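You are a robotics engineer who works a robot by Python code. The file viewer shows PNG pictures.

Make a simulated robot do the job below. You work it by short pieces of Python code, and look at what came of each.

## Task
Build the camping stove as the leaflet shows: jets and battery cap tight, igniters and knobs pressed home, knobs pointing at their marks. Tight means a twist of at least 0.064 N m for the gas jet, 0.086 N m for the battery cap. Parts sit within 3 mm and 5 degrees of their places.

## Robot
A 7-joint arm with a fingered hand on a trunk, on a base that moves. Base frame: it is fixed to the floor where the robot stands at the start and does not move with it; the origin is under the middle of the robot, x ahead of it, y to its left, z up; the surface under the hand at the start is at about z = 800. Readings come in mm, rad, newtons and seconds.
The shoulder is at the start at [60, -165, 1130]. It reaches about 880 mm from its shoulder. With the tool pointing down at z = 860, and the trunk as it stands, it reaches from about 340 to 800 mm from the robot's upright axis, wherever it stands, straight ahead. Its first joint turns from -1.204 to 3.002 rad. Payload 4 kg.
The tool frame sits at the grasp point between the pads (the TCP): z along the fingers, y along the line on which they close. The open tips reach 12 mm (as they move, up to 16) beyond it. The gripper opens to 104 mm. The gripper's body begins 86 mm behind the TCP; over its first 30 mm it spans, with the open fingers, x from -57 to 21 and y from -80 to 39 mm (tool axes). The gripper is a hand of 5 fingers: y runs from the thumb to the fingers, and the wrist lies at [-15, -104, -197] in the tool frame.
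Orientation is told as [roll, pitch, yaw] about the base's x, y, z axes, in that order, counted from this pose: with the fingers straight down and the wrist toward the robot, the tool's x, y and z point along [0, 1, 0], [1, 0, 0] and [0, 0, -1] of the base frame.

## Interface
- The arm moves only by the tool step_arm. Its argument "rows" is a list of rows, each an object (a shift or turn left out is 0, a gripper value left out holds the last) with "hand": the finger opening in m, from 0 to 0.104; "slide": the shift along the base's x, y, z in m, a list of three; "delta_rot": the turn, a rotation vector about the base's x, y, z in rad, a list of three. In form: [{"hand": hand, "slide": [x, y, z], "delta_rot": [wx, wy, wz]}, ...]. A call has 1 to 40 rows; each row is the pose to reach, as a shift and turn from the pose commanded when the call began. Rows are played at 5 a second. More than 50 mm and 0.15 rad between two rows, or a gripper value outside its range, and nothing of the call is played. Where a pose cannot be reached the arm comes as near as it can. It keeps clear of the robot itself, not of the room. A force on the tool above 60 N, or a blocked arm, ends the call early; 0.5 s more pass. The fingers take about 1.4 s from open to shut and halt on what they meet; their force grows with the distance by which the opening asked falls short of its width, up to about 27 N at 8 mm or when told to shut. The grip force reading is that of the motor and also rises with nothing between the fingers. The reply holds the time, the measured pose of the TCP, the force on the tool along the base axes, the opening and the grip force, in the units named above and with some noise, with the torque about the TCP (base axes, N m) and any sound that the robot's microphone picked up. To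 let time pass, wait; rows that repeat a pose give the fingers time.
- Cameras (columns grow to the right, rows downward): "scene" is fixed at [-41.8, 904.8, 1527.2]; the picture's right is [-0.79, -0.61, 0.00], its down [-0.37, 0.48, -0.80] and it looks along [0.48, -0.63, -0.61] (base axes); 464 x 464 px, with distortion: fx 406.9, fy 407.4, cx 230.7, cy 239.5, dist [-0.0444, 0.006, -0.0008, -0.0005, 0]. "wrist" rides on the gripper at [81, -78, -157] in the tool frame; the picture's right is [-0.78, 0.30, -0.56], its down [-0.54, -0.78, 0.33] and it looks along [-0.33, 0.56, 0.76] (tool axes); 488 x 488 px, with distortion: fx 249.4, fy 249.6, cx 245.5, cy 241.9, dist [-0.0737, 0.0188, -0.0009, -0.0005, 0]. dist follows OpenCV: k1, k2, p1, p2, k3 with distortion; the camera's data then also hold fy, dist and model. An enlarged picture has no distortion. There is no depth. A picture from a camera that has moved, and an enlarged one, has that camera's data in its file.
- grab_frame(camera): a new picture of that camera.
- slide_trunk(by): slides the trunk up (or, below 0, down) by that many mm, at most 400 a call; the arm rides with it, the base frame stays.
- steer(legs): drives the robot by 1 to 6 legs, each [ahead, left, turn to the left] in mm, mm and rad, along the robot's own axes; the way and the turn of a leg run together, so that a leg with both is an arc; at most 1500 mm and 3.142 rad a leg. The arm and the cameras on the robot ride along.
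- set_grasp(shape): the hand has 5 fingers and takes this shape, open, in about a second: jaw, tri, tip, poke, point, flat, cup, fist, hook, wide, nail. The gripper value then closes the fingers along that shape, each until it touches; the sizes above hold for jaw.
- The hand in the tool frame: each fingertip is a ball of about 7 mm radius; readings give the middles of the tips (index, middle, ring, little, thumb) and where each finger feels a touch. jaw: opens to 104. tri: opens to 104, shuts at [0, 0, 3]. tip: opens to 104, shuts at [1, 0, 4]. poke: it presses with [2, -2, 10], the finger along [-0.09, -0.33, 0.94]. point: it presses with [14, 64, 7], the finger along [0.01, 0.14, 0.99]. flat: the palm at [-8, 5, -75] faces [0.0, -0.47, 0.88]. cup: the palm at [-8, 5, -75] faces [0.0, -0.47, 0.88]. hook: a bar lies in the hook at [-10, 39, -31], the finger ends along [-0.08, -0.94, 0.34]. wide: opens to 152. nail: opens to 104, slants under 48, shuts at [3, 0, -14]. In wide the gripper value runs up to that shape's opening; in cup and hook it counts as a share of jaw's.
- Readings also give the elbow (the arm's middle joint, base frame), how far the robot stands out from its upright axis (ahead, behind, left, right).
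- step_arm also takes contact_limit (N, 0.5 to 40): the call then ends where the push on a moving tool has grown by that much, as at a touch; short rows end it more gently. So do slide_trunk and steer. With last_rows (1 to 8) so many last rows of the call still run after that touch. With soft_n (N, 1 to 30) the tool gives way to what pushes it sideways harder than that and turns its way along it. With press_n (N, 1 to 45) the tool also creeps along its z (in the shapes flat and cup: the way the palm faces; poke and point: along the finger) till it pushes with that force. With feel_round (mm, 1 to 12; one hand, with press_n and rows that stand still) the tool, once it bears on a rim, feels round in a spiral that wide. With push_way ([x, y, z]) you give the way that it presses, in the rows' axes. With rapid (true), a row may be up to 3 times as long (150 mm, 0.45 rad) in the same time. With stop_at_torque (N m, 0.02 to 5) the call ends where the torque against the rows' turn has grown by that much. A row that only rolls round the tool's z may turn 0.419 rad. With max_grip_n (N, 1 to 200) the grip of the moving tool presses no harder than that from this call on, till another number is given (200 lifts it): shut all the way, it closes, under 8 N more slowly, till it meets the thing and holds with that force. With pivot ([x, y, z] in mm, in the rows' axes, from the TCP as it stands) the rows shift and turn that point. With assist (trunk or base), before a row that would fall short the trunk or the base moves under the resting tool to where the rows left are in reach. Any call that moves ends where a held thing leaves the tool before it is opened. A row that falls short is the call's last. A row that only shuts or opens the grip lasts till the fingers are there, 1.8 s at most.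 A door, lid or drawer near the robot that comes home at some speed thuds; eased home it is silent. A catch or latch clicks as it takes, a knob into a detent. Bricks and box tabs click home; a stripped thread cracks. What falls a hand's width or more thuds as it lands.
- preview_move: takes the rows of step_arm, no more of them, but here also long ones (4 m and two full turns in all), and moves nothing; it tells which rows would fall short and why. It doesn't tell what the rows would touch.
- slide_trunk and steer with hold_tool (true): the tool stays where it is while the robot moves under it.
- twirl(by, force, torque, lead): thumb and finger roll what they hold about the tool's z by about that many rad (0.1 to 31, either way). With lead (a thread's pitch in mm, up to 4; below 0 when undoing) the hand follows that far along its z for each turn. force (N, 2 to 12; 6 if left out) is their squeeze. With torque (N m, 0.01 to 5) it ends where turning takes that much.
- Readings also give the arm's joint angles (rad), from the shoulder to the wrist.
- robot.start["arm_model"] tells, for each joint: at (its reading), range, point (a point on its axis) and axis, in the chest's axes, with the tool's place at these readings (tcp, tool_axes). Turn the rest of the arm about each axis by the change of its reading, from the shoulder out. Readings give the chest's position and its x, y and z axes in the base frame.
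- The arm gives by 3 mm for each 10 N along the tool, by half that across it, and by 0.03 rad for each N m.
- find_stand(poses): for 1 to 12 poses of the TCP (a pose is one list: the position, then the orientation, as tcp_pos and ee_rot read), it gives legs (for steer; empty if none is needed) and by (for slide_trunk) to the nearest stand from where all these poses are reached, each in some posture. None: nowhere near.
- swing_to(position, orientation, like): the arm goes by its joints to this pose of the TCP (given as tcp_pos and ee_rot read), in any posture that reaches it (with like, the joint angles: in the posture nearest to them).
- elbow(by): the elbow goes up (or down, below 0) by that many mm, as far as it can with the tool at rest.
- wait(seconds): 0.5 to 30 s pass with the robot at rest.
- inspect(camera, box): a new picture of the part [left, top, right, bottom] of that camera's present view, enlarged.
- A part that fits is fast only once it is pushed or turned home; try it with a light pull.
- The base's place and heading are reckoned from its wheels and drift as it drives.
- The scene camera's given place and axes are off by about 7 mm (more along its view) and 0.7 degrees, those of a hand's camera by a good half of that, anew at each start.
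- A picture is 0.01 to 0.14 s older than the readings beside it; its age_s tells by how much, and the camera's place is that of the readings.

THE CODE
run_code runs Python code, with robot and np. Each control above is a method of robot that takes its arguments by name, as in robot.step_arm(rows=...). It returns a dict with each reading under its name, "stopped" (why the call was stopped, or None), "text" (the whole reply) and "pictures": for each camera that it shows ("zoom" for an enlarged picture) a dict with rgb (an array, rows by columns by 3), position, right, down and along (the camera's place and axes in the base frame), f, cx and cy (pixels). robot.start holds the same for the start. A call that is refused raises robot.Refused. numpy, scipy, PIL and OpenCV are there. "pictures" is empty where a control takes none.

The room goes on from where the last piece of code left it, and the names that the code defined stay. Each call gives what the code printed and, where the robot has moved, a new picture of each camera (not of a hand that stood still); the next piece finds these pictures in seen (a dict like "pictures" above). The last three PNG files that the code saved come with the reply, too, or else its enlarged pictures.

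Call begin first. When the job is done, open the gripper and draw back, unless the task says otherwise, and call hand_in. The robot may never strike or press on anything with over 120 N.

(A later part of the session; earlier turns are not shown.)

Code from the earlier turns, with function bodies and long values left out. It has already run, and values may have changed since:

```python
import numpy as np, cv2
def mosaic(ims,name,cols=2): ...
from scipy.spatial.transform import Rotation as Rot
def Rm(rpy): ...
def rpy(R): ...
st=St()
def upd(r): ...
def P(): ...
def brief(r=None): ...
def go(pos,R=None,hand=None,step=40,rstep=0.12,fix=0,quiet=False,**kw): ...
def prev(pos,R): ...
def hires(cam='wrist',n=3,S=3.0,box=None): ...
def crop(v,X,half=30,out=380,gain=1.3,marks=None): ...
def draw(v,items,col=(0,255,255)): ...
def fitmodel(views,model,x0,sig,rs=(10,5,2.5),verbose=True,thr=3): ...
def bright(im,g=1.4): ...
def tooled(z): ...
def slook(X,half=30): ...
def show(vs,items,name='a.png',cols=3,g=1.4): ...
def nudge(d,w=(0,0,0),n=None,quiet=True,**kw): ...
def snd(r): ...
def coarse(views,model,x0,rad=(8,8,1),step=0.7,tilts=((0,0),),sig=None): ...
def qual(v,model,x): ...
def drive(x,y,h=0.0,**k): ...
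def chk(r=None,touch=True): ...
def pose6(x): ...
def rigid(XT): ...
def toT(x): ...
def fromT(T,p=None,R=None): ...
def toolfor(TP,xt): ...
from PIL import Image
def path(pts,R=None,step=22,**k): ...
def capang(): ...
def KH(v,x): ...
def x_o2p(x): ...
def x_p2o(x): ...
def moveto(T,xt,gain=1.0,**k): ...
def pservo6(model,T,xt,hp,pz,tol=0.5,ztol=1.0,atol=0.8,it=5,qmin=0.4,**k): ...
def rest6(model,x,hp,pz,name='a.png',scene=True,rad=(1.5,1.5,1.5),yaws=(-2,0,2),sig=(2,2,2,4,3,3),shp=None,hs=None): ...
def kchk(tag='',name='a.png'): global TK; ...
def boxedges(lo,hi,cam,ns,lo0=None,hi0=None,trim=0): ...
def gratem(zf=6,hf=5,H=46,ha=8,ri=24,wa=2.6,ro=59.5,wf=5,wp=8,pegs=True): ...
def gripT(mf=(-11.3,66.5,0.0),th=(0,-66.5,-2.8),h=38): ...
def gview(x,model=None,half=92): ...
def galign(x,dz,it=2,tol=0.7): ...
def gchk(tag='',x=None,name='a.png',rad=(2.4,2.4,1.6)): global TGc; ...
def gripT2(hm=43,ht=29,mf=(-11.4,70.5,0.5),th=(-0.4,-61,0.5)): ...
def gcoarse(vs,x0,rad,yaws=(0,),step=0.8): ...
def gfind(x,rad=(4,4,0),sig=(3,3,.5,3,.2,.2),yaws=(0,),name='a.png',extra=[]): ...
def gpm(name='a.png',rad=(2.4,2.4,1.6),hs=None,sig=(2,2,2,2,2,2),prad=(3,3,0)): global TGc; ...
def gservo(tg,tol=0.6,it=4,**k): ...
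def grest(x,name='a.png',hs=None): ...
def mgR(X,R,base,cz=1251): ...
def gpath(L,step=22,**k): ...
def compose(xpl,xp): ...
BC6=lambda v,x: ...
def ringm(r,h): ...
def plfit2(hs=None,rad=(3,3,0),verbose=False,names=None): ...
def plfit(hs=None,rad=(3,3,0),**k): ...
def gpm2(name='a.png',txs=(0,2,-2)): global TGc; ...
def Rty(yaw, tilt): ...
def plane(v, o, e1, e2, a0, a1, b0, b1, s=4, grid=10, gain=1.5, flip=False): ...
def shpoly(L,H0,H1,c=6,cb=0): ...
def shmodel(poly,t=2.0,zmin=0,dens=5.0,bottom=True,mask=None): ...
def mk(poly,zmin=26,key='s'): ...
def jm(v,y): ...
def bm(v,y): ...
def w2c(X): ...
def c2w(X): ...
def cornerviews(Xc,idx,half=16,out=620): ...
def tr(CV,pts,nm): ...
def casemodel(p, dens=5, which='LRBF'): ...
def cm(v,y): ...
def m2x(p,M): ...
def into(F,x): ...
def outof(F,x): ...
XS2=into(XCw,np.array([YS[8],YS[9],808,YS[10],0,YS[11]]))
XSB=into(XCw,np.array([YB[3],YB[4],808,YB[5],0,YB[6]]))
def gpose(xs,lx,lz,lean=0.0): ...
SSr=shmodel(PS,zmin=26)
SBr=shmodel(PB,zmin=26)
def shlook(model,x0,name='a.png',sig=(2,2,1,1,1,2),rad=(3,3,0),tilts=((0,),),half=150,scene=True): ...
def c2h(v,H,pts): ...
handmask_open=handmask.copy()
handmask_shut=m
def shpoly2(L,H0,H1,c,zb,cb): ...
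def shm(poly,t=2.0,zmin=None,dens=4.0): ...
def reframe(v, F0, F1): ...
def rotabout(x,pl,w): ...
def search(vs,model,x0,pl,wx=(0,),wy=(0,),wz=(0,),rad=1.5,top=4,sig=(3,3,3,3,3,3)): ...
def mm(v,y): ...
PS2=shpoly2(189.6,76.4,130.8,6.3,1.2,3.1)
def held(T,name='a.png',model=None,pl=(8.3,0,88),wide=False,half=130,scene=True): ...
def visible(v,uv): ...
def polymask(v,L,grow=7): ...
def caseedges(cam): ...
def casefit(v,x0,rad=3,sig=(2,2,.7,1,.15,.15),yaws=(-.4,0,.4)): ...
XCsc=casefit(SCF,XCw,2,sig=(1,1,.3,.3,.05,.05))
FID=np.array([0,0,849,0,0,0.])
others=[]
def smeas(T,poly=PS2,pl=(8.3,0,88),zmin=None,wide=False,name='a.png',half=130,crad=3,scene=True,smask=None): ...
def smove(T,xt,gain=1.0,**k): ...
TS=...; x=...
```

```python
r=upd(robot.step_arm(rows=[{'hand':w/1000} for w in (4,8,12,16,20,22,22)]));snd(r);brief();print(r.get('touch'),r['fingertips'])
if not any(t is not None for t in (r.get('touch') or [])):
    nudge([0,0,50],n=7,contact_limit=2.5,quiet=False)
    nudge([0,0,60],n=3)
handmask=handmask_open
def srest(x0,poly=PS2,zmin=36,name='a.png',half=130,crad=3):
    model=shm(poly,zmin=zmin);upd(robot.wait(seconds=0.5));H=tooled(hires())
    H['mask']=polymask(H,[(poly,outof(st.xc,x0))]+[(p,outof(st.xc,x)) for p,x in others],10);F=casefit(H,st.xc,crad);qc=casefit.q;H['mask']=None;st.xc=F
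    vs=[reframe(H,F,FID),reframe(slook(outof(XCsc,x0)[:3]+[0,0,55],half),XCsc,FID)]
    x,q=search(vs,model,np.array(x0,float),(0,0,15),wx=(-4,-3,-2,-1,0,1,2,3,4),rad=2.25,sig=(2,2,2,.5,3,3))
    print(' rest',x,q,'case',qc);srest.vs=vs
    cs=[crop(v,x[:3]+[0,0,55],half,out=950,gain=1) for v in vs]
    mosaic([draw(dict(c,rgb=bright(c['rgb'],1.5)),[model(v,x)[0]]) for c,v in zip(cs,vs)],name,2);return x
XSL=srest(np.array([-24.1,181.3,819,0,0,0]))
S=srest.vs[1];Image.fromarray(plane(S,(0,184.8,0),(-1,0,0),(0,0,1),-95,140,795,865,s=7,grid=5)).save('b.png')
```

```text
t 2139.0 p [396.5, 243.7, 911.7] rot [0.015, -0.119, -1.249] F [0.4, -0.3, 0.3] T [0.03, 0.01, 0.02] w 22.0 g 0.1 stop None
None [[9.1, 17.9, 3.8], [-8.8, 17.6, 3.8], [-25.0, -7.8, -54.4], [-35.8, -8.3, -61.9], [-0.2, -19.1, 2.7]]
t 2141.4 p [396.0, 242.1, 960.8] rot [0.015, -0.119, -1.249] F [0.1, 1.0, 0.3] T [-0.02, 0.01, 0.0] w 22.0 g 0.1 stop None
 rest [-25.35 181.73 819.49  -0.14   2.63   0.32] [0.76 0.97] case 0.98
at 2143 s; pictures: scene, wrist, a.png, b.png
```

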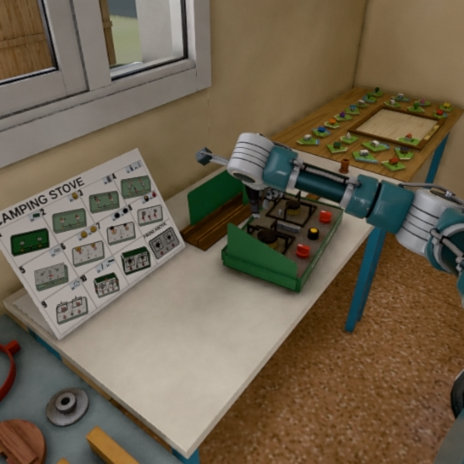

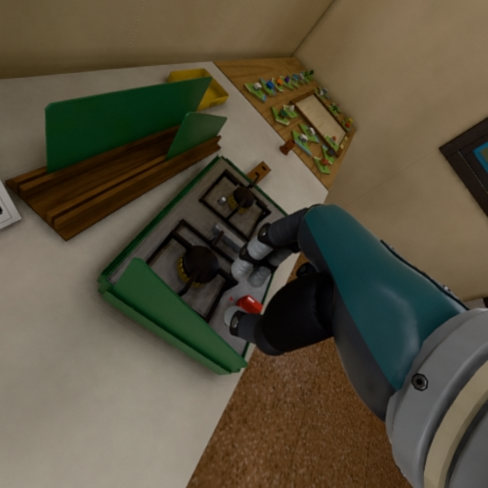

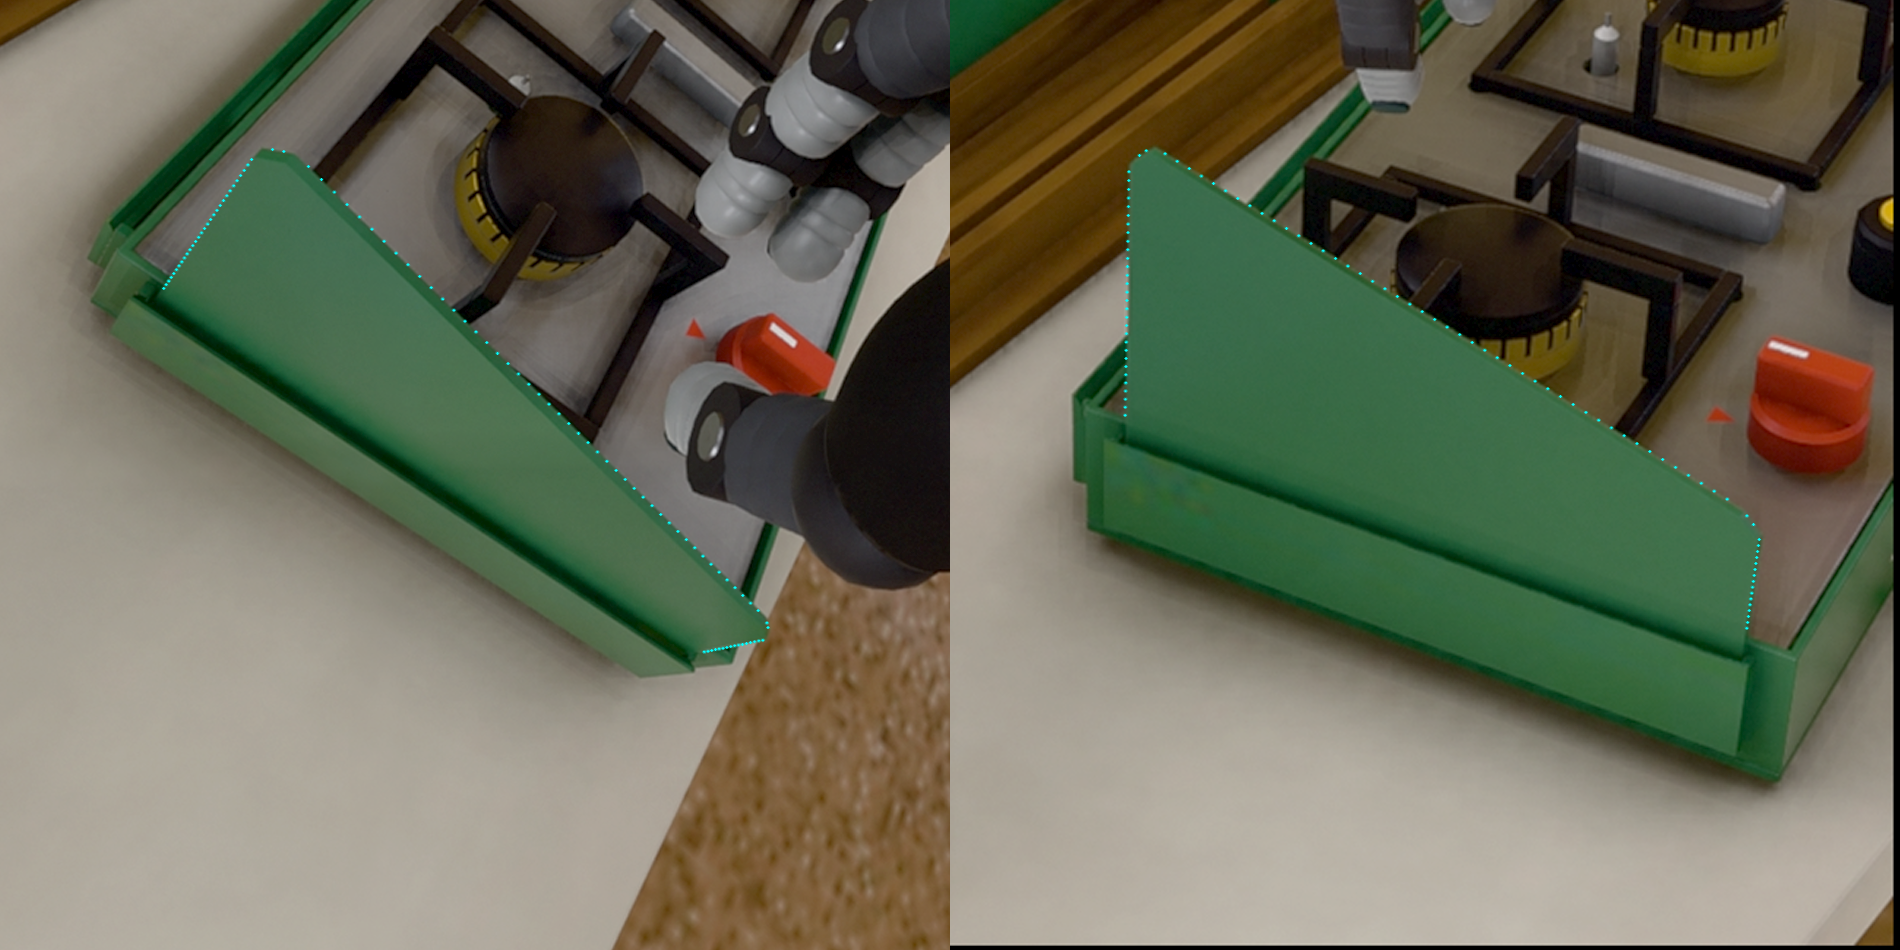

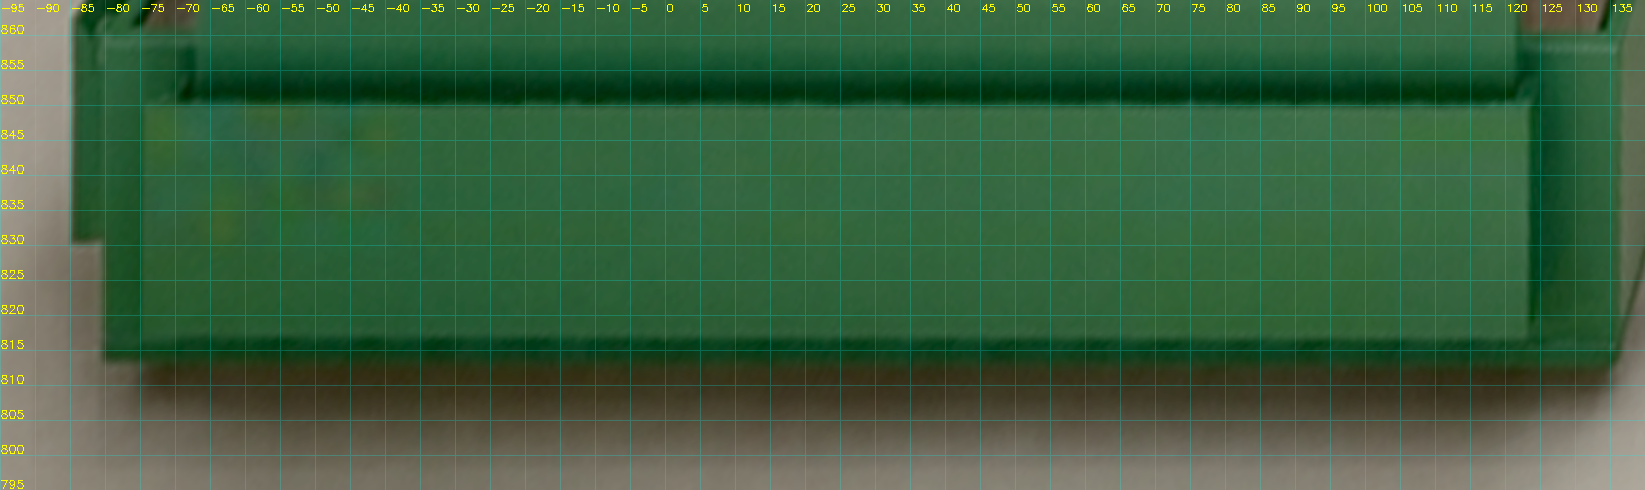

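```python
others=[(PS2,XSL.copy())]
go([420,330,1050],[0,0,-0.5]);chk(touch=False)
drive(-90,350)
F=st.xc.copy();F[4:]=0;xs=outof(F,XS2);p,R=gpose(xs,8.3,90,0.3);print(p,prev(p,R))
go(p+[-40,10,130],R)
upd(robot.wait(seconds=0.5));H=tooled(hires());H['mask']=polymask(H,[(p_,outof(st.xc,x_)) for p_,x_ in others],25)
st.xc=casefit(H,st.xc,14,yaws=(-1.2,-.8,-.4,0,.4,.8,1.2));print(st.xc,casefit.q)
F=st.xc.copy();F[4:]=0;xs=outof(F,XS2)
v=crop(H,[540,0,850],280,out=1300,gain=1);show([v],[casefit.m(H,st.xc)[0],SSr(H,xs)[0],SBr(H,outof(F,XSB))[0]],'a.png',1)
```

```text
t 2144.9 p [419.5, 330.5, 1048.9] rot [0.004, 0.001, -0.497] F [-1.0, 0.2, 0.7] T [0.0, 0.0, 0.03] w 22.0 g 0.1 stop None
base [-90.9, 344.5, -0.001] None [523.3, -38.7, 1049.0]
[618.13 -66.2  898.14] every row is in reach
fingertips at the last pose, as now bent (base frame): [[636.0, -58.0, 894.0], [637.0, -76.0, 894.0], [613.0, -93.0, 953.0], [613.0, -104.0, 960.0], [599.0, -68.0, 895.0]]
t 2149.5 p [579.4, -57.7, 1028.9] rot [-0.003, 0.013, 0.041] F [0.1, -0.1, 0.2] T [-0.03, -0.02, 0.03] w 22.0 g 0.2 stop None
[446.96  70.64 849.    10.83  -0.03  -0.07] 1.0
at 2150 s; pictures: scene, wrist, a.png
```

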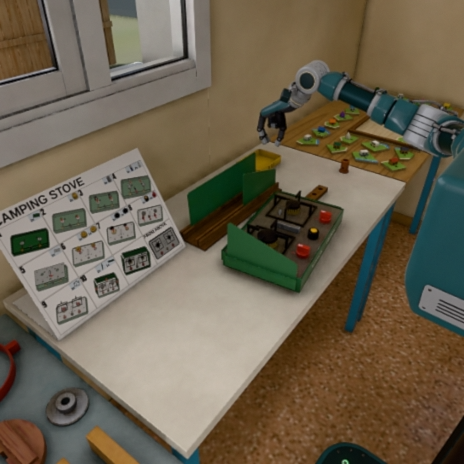

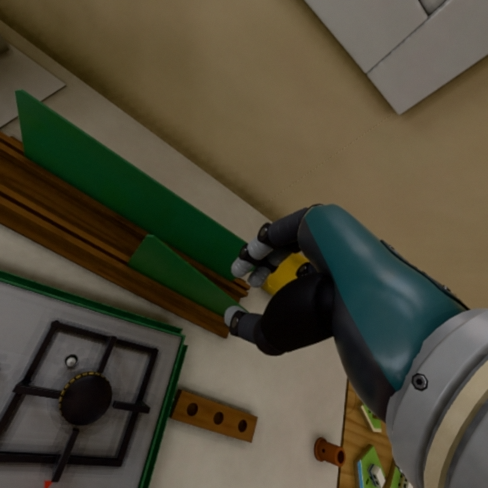

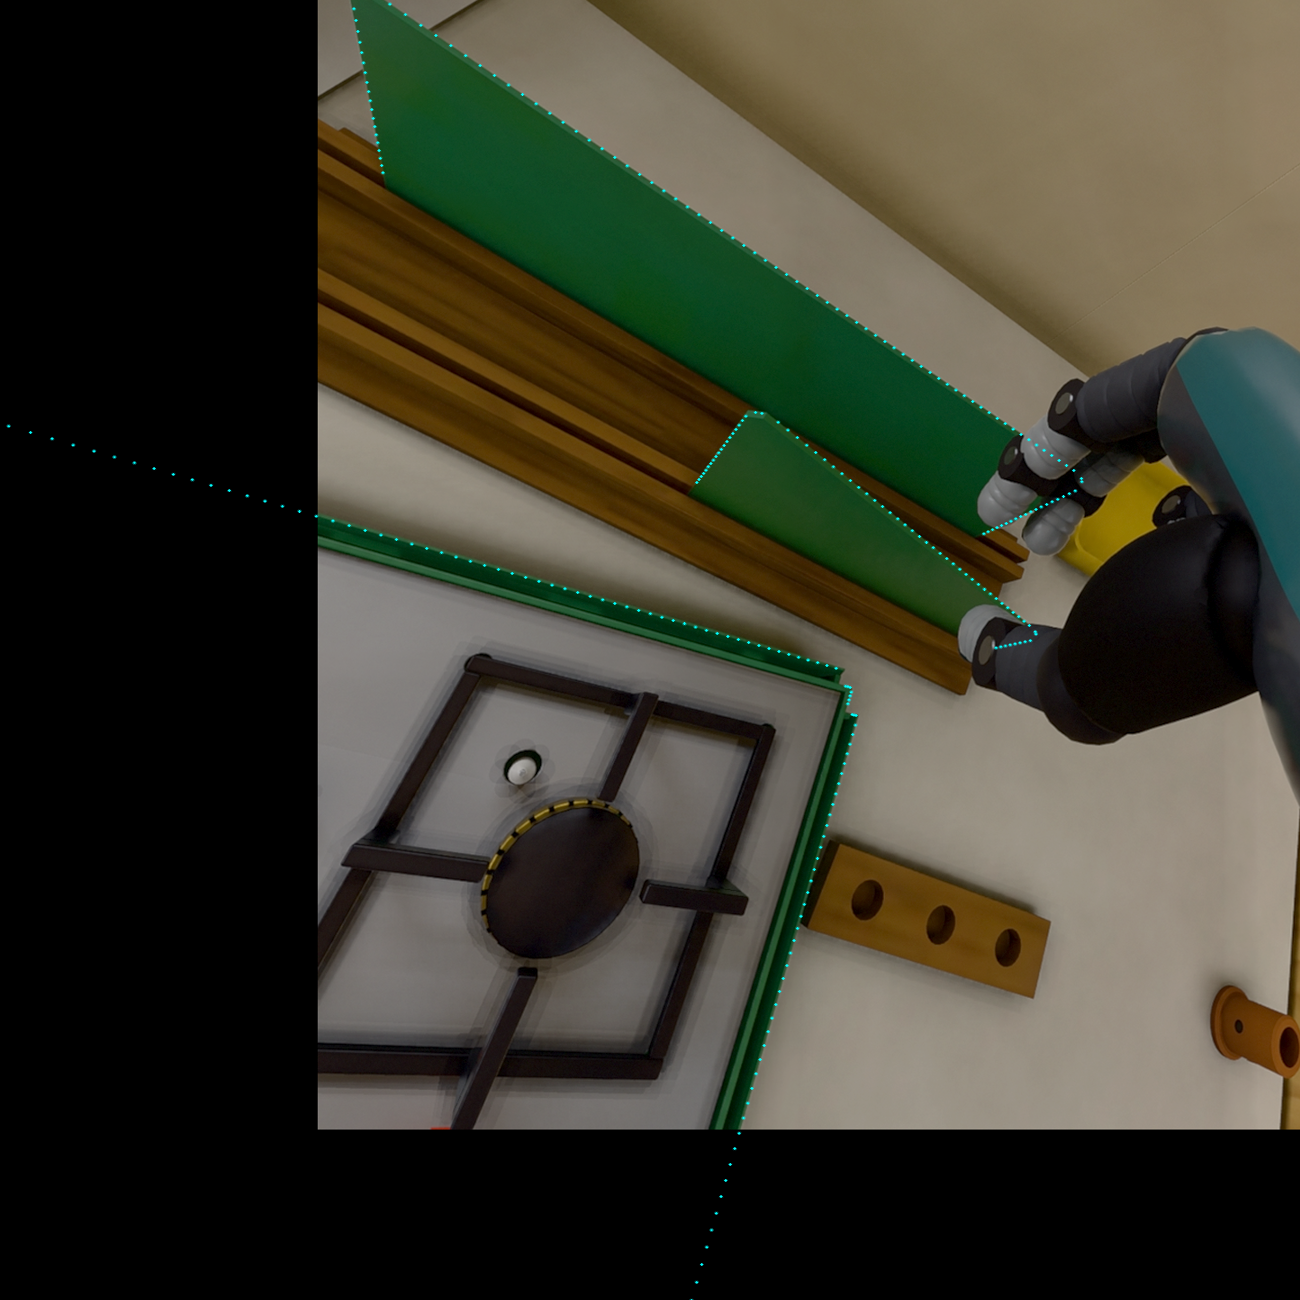

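```python
p,R=gpose(xs,8.3,89.5,0.0);p0,_=gpose(xs,8.3,89.5,0.5);print(p0)
go(p0+[2,0,40],R,quiet=True);chk(touch=False)
go(p0,R,step=8,contact_limit=2.5);chk(touch=False)
upd(robot.wait(seconds=0.5));H1=tooled(hires());print(st.r.get('touch'),st.r['mean force'])
x=coarse([H1],SSr,xs,(2,2,0),step=0.5);x=fitmodel([H1],SSr,x,[2,2,.5,.5,.2,.3],rs=(6,4,3));print(x-xs,qual(H1,SSr,x),toT(x)[0]+toT(x)[1]@[8.3,0,88])
v=crop(H1,xs[:3]+[0,0,70],150,out=1000,gain=1);s=slook(P()+[-12,-10,10],90)
mosaic([draw(dict(v,rgb=bright(v['rgb'],1.5)),[SSr(v,x)[0]]),cv2.resize(bright(s['rgb'],1.5),(1000,1000))],'a.png',2)
```

```text
[619.97 -60.3  897.48]
t 2153.2 p [622.1, -57.2, 896.3] rot [0.002, 0.001, 0.049] F [0.3, 0.8, 0.1] T [-0.02, 0.02, 0.04] w 22.0 g 0.1 stop None
None [0.01, 0.25, 0.05]
[617.82 -69.5  807.94  92.45   0.01   2.58] n 32 med 0.19
[-0.52 -0.83 -0.07 -0.24  0.1  -0.01] 0.47761194029850745 [-3.88 -0.86  0.73]
at 2154 s; pictures: scene, wrist, a.png
```

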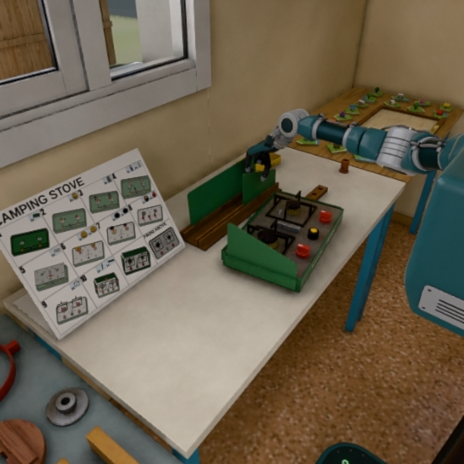

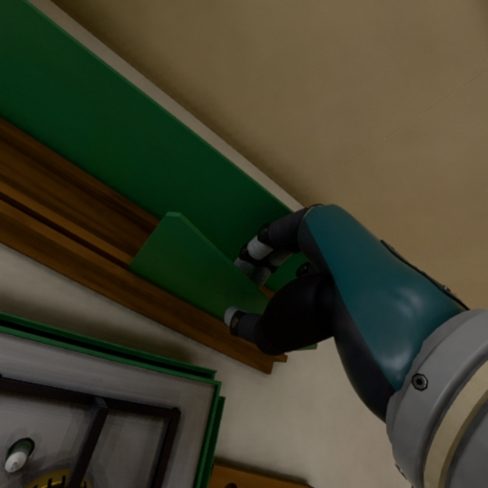

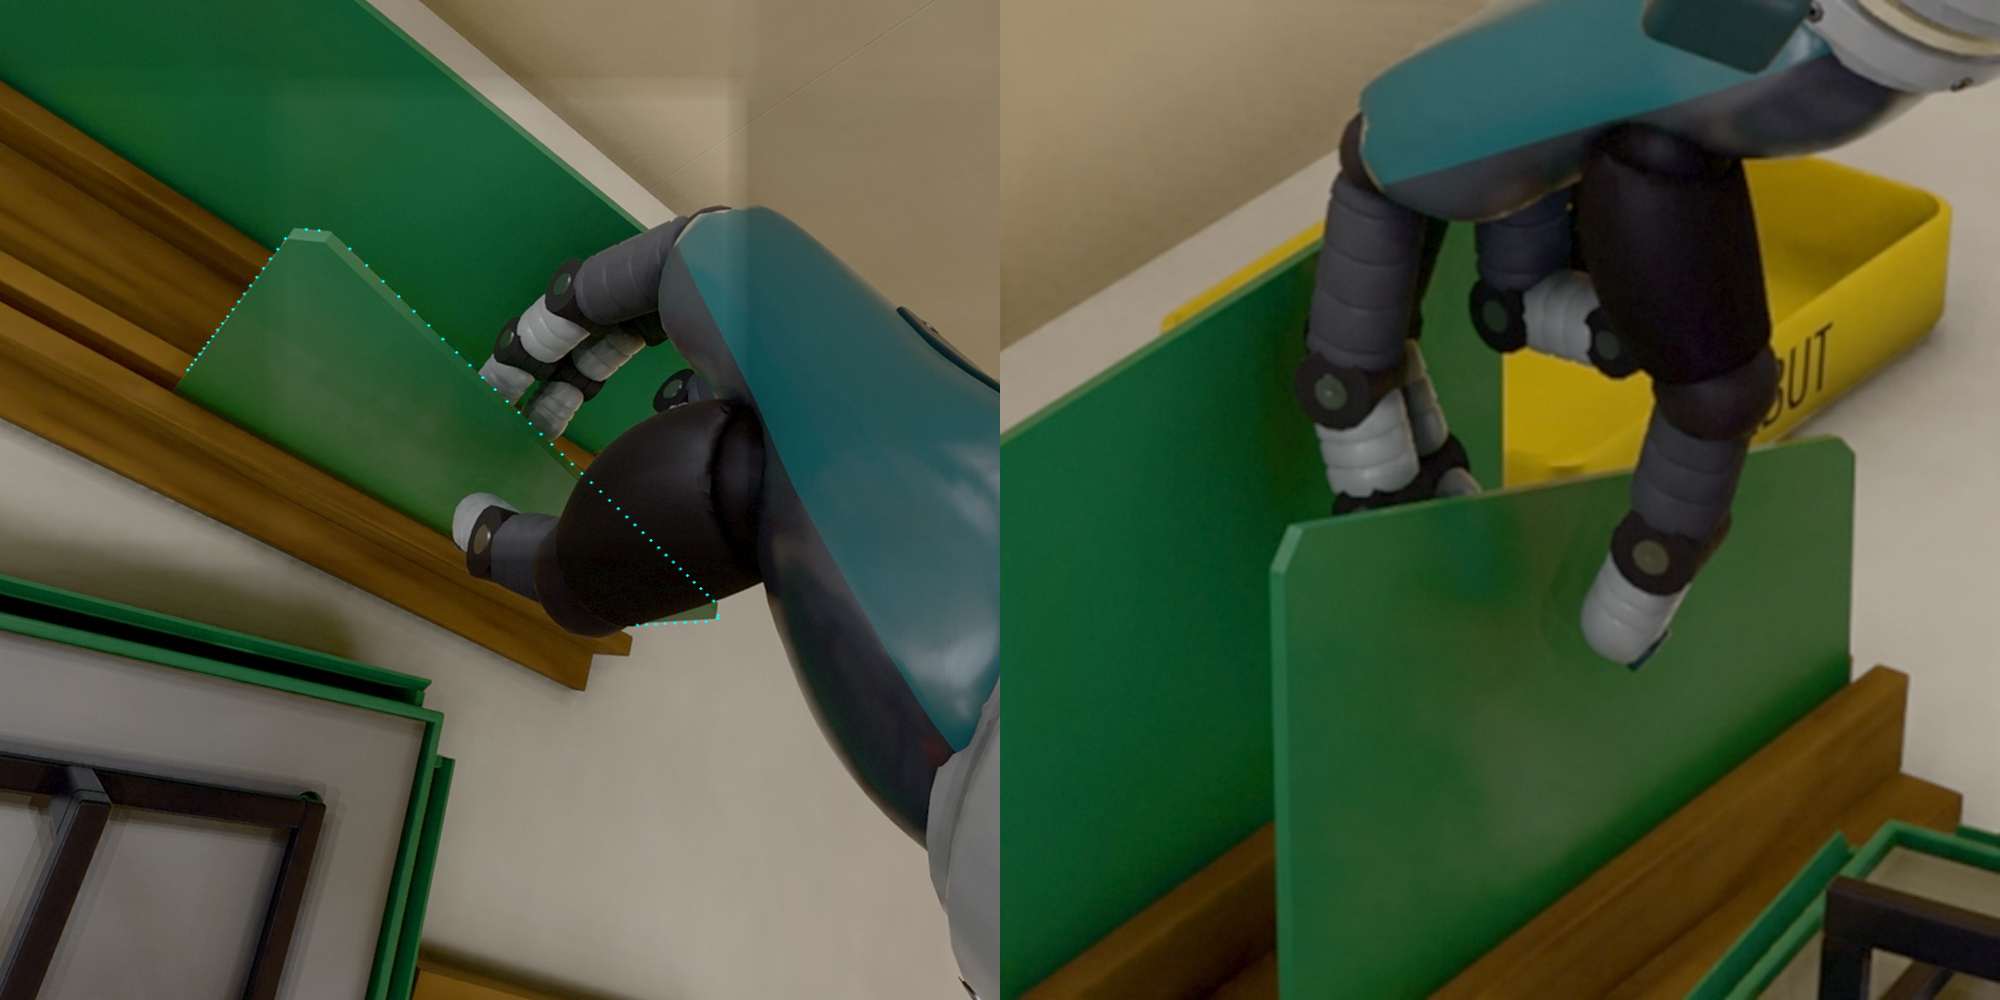

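```python
xs=x.copy()
nudge([-2.0,-3.4,0.7],n=3);brief()
r=upd(robot.step_arm(rows=[{'hand':w/1000} for w in (18,14,10,6,2,0,0,0)],max_grip_n=10));snd(r);brief();print(r.get('touch'),r['fingertips'],r['mean force']);chk()
handmask=handmask_shut
nudge([0.2,0,6],n=4,contact_limit=6,quiet=False);chk()
x0=xs.copy();x0[2]+=6
TS=held(toT(x0),model=shm(PS2,zmin=22),wide=True);print(st.r['touch'])
```

```text
t 2154.8 p [620.7, -59.8, 898.1] rot [0.002, 0.001, 0.049] F [-0.4, 0.5, -0.2] T [0.01, 0.01, 0.02] w 22.0 g 0.0 stop None
t 2158.1 p [620.6, -59.7, 898.0] rot [0.002, 0.001, 0.049] F [-0.5, -0.6, 0.7] T [0.01, -0.03, -0.01] w 0.0 g 10.8 stop None
[[8.1, 0.6, 3.0], [-9.1, 1.4, 3.9], None, None, [-0.5, -2.1, 2.9]] [[7.7, 6.4, 3.7], [-9.3, 6.4, 4.5], [-24.3, -5.8, -64.2], [-36.1, -6.5, -69.5], [-0.2, -7.1, 3.9]] [-0.1, 0.06, 0.13]
t 2159.3 p [621.2, -60.0, 904.3] rot [0.002, 0.001, 0.047] F [-0.7, 0.1, -0.5] T [0.0, 0.0, 0.02] w 0.0 g 9.8 stop None
 held [617.29 -70.15 813.35  92.17  -0.87   3.29] q [0.77] pinch in tool [-0.87  0.69  3.01] rot [ 3.27  0.84 -0.61] F [0.15, 0.25, -0.91]
[[7.7, 0.7, 4.5], [-9.4, 1.3, 3.4], None, None, [-0.6, -2.0, 3.2]]
at 2160 s; pictures: scene, wrist, a.png
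```

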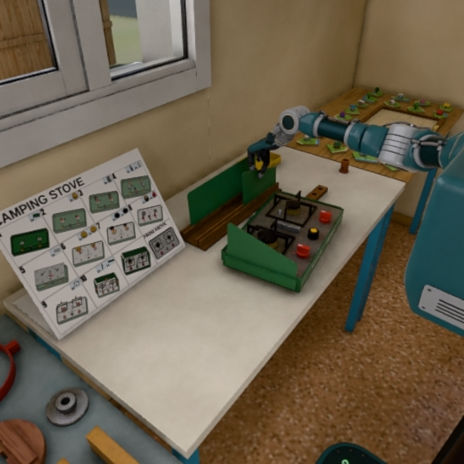

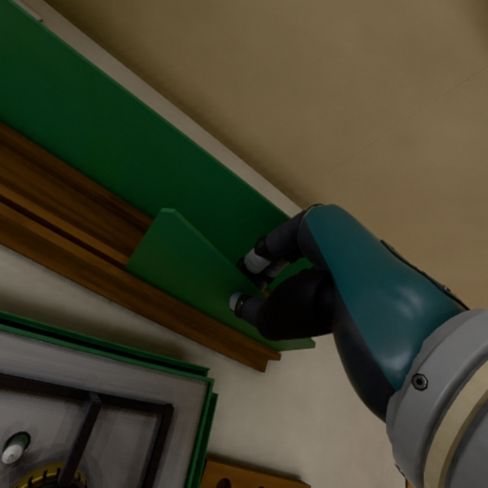

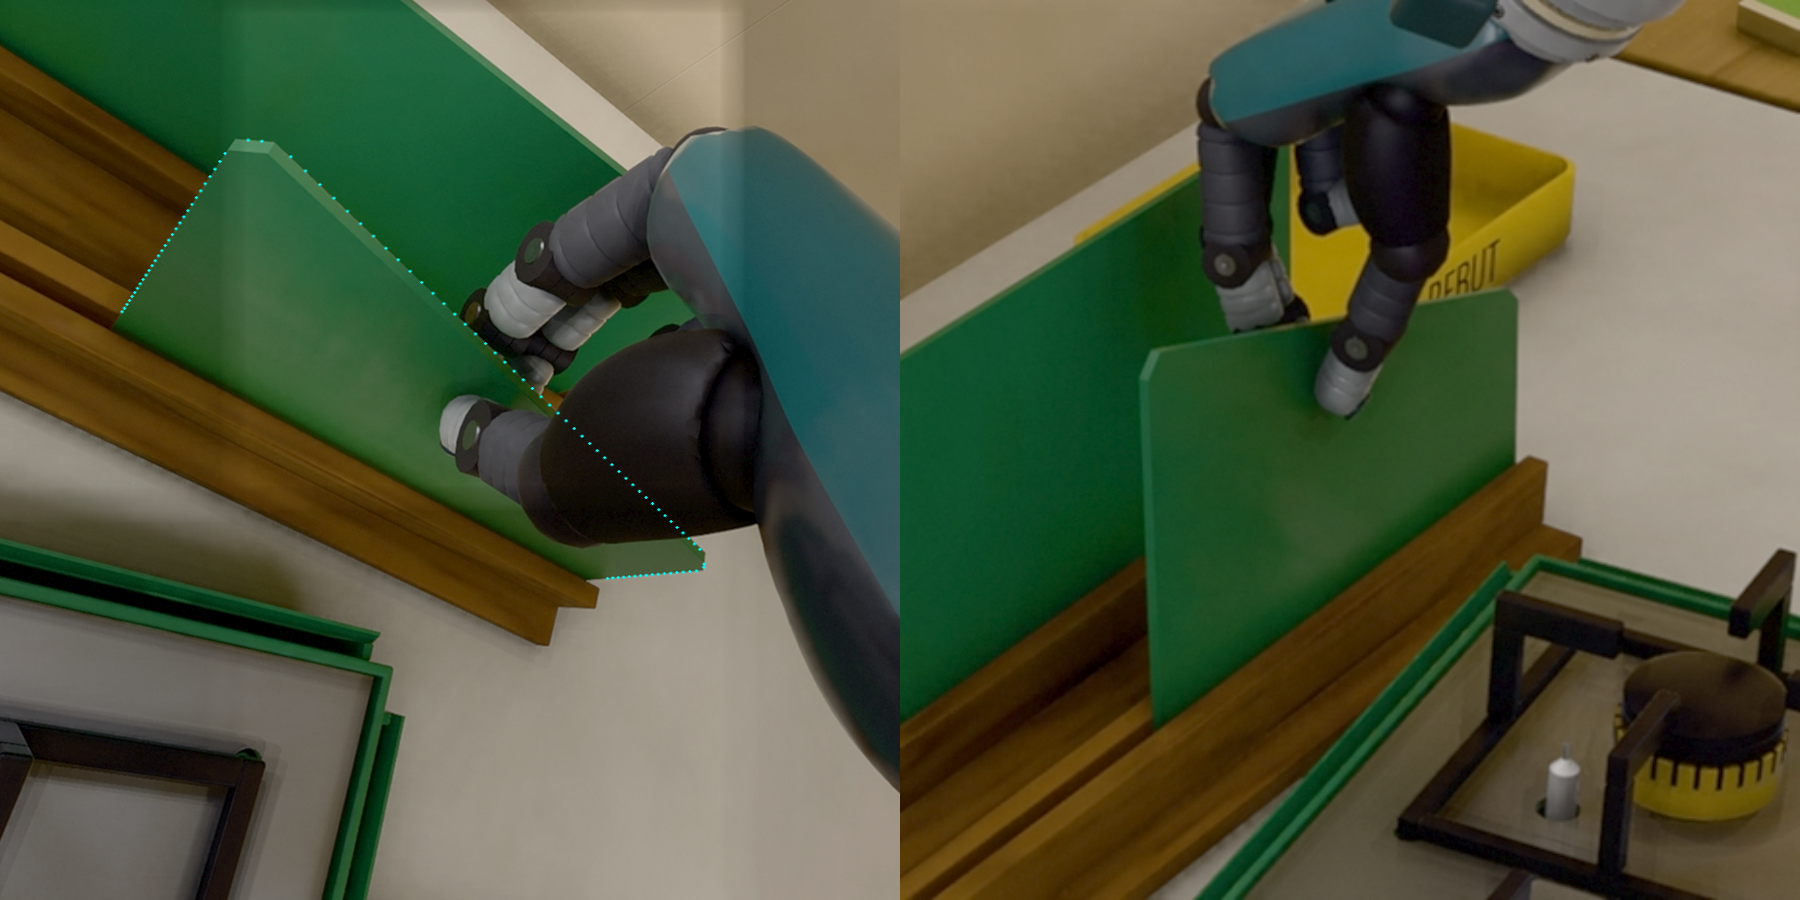

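```python
nudge([0.5,0,34],n=9,contact_limit=5,quiet=False);chk()
T0=toT(rotabout(fromT(TS),np.array([8.3,0,88]),(1.5,0,-1.5)))
TS=held(T0,wide=True);print(st.r['touch'],st.r['fingertips'])
```

```text
t 2162.1 p [620.2, -61.1, 936.5] rot [0.002, 0.001, 0.049] F [-0.2, -0.2, -1.1] T [0.01, -0.02, 0.01] w 0.0 g 9.0 stop None
 held [615.96 -69.78 845.35  93.14   0.15   3.42] q [0.84] pinch in tool [-0.75  0.52  3.05] rot [ 3.35 -0.21  0.33] F [-0.33, -0.1, -0.94]
[[7.7, 1.5, 3.0], [-9.1, 1.4, 3.5], None, None, [0.8, -2.3, 3.0]] [[7.7, 6.4, 3.7], [-9.3, 6.4, 4.5], [-25.3, -4.3, -66.0], [-37.5, -4.9, -70.6], [-0.2, -7.1, 3.9]]
at 2163 s; pictures: scene, wrist, a.png
```

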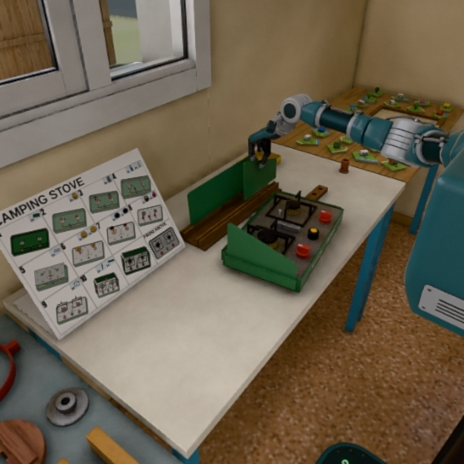

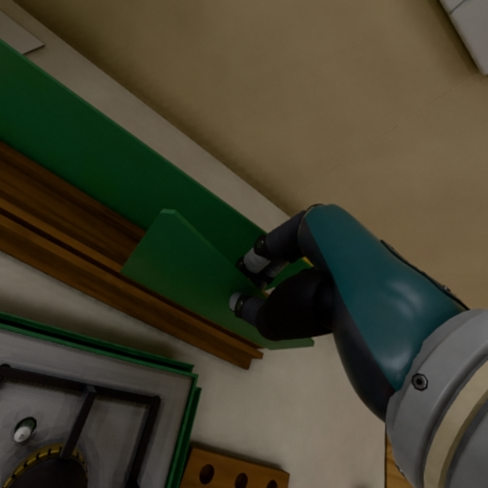

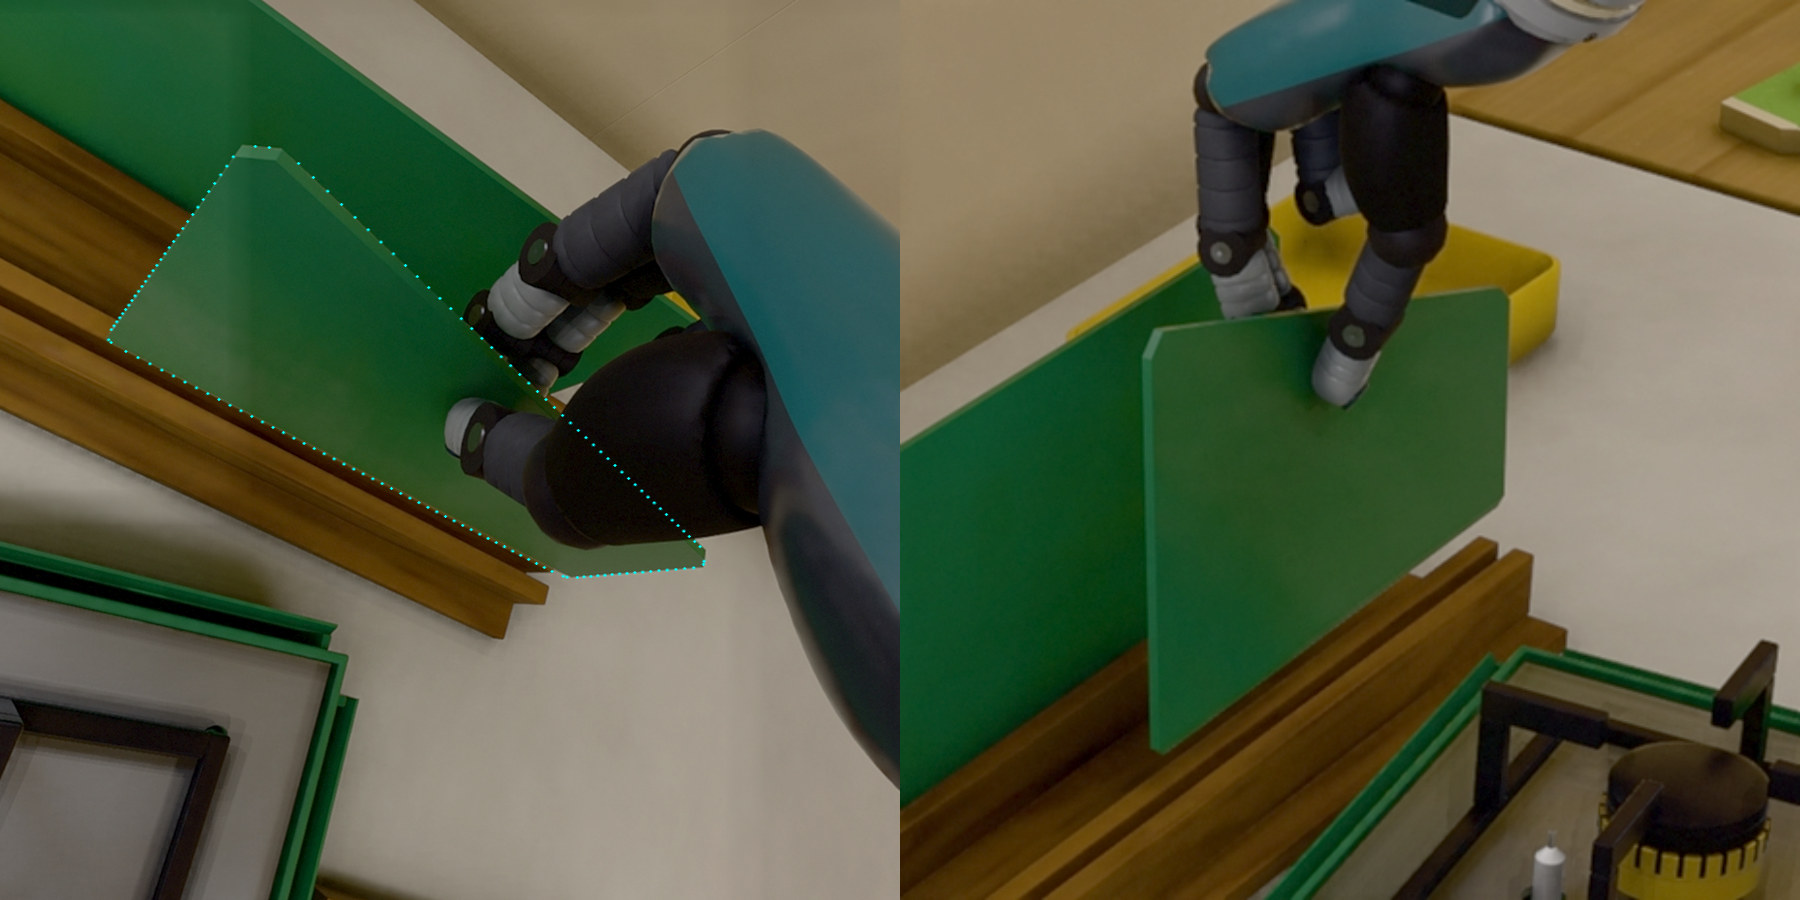

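```python
XR=np.array([-24.1,-181.3,872,0,0,0])
pt,Rt=toolfor(TS,outof(F,XR+[0,-4,40,0,0,0]));print(pt,rpy(Rt))
path([[618,-62,1003],[530,-130,1004]],Rm([0,0,-0.1]),step=16);chk()
print(prev(pt,Rt))
go(pt,Rt,step=10,rstep=0.05);chk()
TS=held(TS,wide=True,half=150)
print(into(st.xc,fromT(TS)),st.r['joint angles'],st.r['elbow'])
```

```text
[ 466.88 -113.51 1003.02] [-0.   -0.06 -1.39]
t 2166.3 p [531.0, -128.3, 1006.2] rot [0.002, 0.0, -0.102] F [-0.3, -0.3, -0.2] T [0.01, 0.0, 0.0] w 0.0 g 10.6 stop None
   [[8.0, 1.0, 3.1], [-9.2, 1.8, 3.7], None, None, [-0.1, -1.7, 3.8]]
every row is in reach
fingertips at the last pose, as now bent (base frame): [[476.0, -118.0, 999.0], [459.0, -121.0, 999.0], [441.0, -110.0, 1068.0], [429.0, -111.0, 1072.0], [465.0, -107.0, 999.0]]
t 2172.0 p [465.8, -113.4, 1003.1] rot [-0.014, -0.059, -1.384] F [-0.4, 0.7, -0.7] T [0.01, -0.02, 0.01] w 0.0 g 9.8 stop None
    ['touch: [[8.2, -0.2, 3.3], [-9.6, 1.6, 3.7], -, -, [0.3, -1.8, 2.6]]']
 held [ 457.9  -115.32  909.4    14.52   -0.96   -0.42] q [0.79] pinch in tool [-1.08 -0.69  4.07] rot [ 2.33 -1.11  3.71] F [-0.31, -0.36, -0.62]
[ -24.13 -184.75  909.27    3.69   -0.97   -0.17] [0.934, 1.019, -0.826, 1.576, 0.527, -1.85, 1.609] [130.0, -102.8, 1145.3]
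at 2173 s; pictures: scene, wrist, a.png
```

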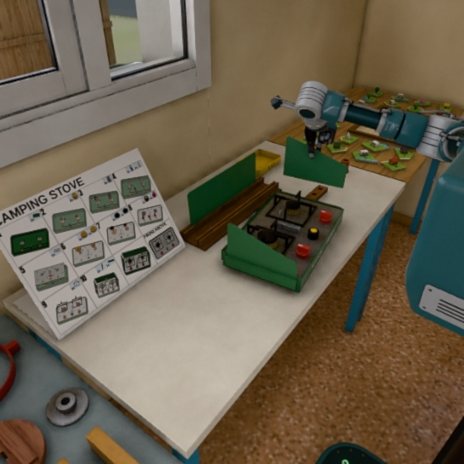

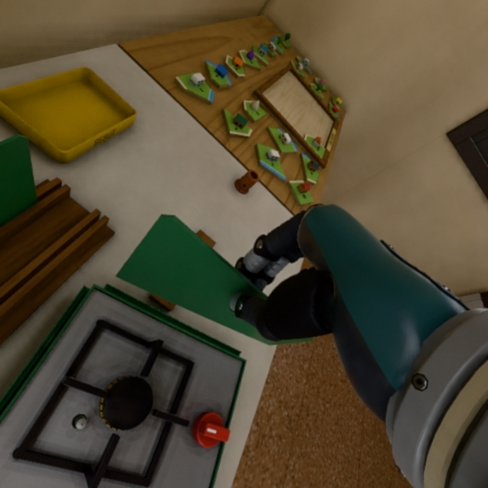

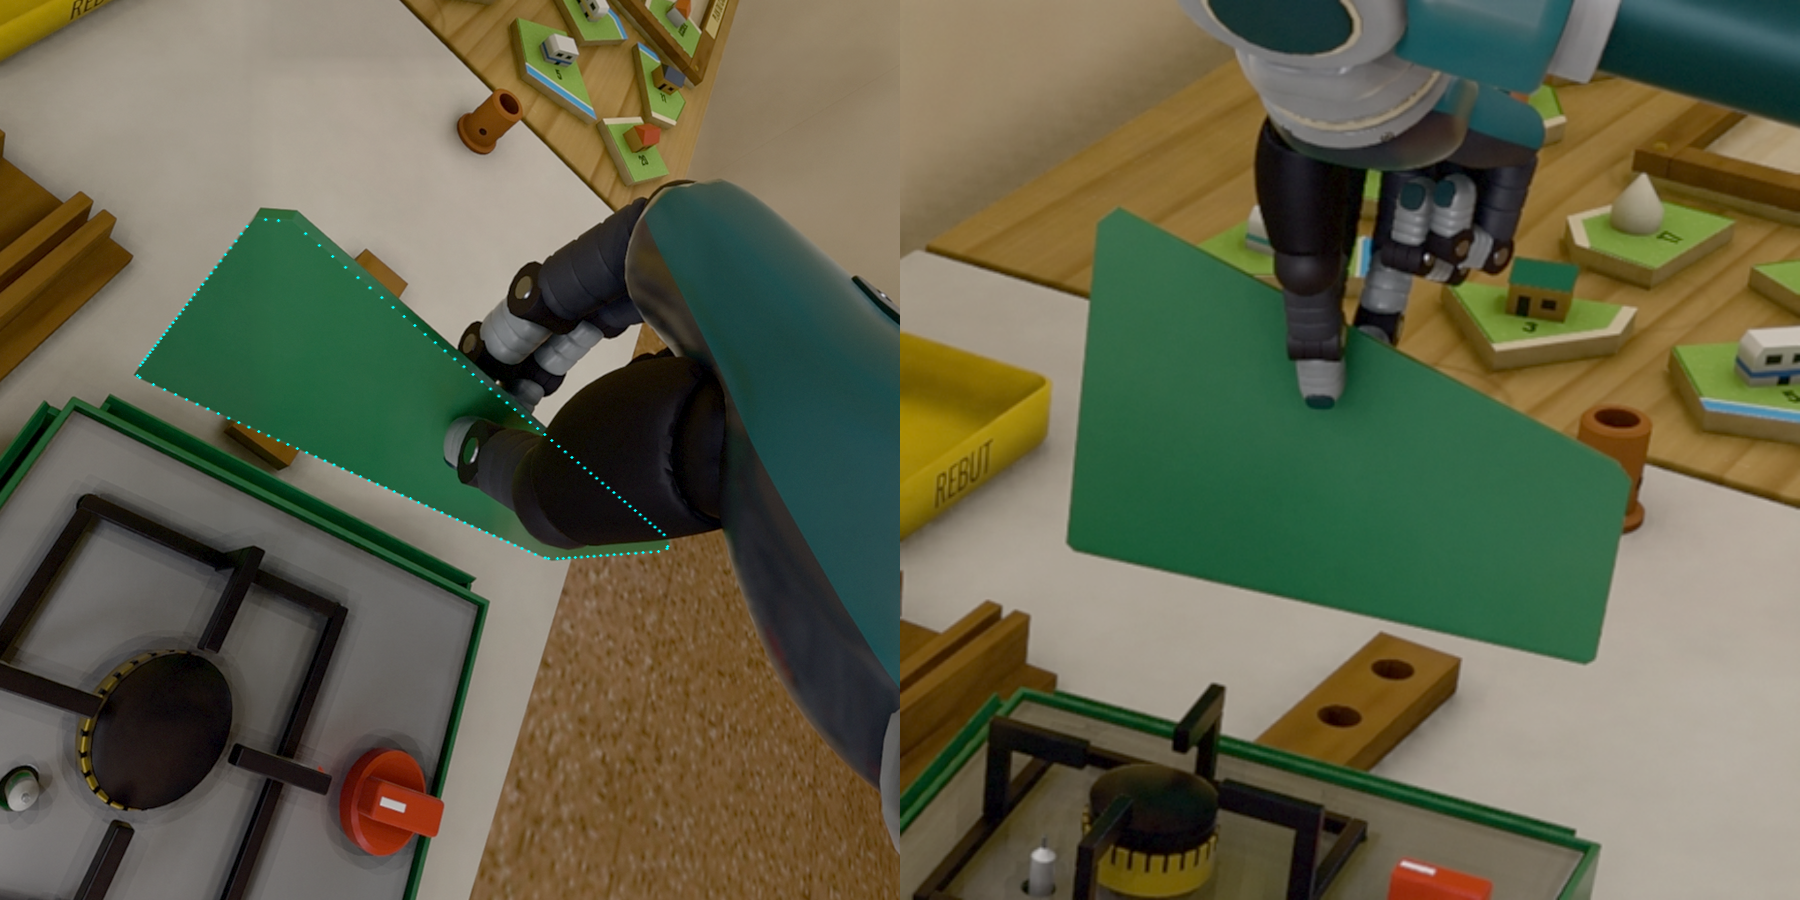

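```python
def smeas(T,poly=PS2,pl=(8.3,0,88),zmin=None,wide=False,name='a.png',half=130,crad=3,scene=True):
    model=shm(poly,zmin=zmin)
    upd(robot.wait(seconds=0.5));H=tooled(hires());x0=fromT(T)
    H['mask']=polymask(H,[(poly,x0)]+[(p,outof(st.xc,x)) for p,x in others],12);F=casefit(H,st.xc,crad,yaws=(-.4,0,.4) if crad<5 else (-1.2,-.8,-.4,0,.4,.8,1.2));qc=casefit.q;Xc=casefit.m(H,F)[0];H['mask']=None
    if qc<0.6: show([crop(H,F[:3],260,out=1200,gain=1)],[Xc],name,1);raise RuntimeError('case fit poor %s'%qc)
    st.xc=F;x0=into(F,x0);vs=[reframe(H,F,FID)]
    if scene:
        S=reframe(slook(outof(XCsc,x0)[:3]+[0,0,55],half),XCsc,FID);vs.append(S)
        if others: S['mask']=polymask(S,others,4)
    r=(-3,-2,-1,0,1,2,3) if wide else (-1,0,1)
    x,q=search(vs,model,x0,pl,wx=r,wy=(-1,0,1),wz=r,rad=2.25 if wide else 1.5,sig=(2,2,2,2,2,2),top=5)
    xw=fitmodel(vs[:1],model,x,(1,1,1,1,1,1),rs=(4,3),verbose=False)
    smeas.q=q;T=toT(outof(F,x));smeas.vs=vs;smeas.xw=xw
    a=poly[:,0].max();c=[(pose6(x)@[s*a,0,1.2]+x[:3]).round(1).tolist() for s in (-1,1)]
    print(' shield',x,'(wrist only',xw,') q',q,'case',qc,'\n    corners',c,'pinch',T[0]+T[1]@pl,'rot',np.degrees(Rot.from_matrix(np.diag([1,-1,-1])@T[1]).as_rotvec()),'F',st.r['mean force'])
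    cs=[crop(v,x[:3]+[0,0,45],half,out=950,gain=1) for v in vs]
    mosaic([draw(dict(c,rgb=bright(c['rgb'],1.5)),[model(v,x)[0],rigid(caseedges(v['position']-[0,0,849]))(v,FID)[0]]) for c,v in zip(cs,vs)],name,2)
    return x,T
drive(-120,440,hold_tool=True);chk();print(st.r['joint angles'],st.r['elbow'])
x,TS=smeas(TS,wide=True,crad=9)
```

```text
base [-116.6, 442.3, 0.001] None [468.3, -111.3, 1003.2]
[0.993, 1.014, -0.798, 1.246, 0.497, -1.618, 1.396] [110.8, -5.5, 1157.6]
 shield [ -19.83 -179.93  912.89    4.19    0.53   -0.64] (wrist only [ -19.8  -179.86  913.06    4.22    0.52   -0.61] ) q [0.79 0.86] case 0.92 
    corners [[-114.4, -186.9, 913.0], [74.7, -173.0, 915.2]] pinch [-0.92  0.03  1.72] rot [ 3.97 -1.09  4.03] F [-0.14, -0.01, -0.73]
at 2176 s; pictures: scene, wrist, a.png
```

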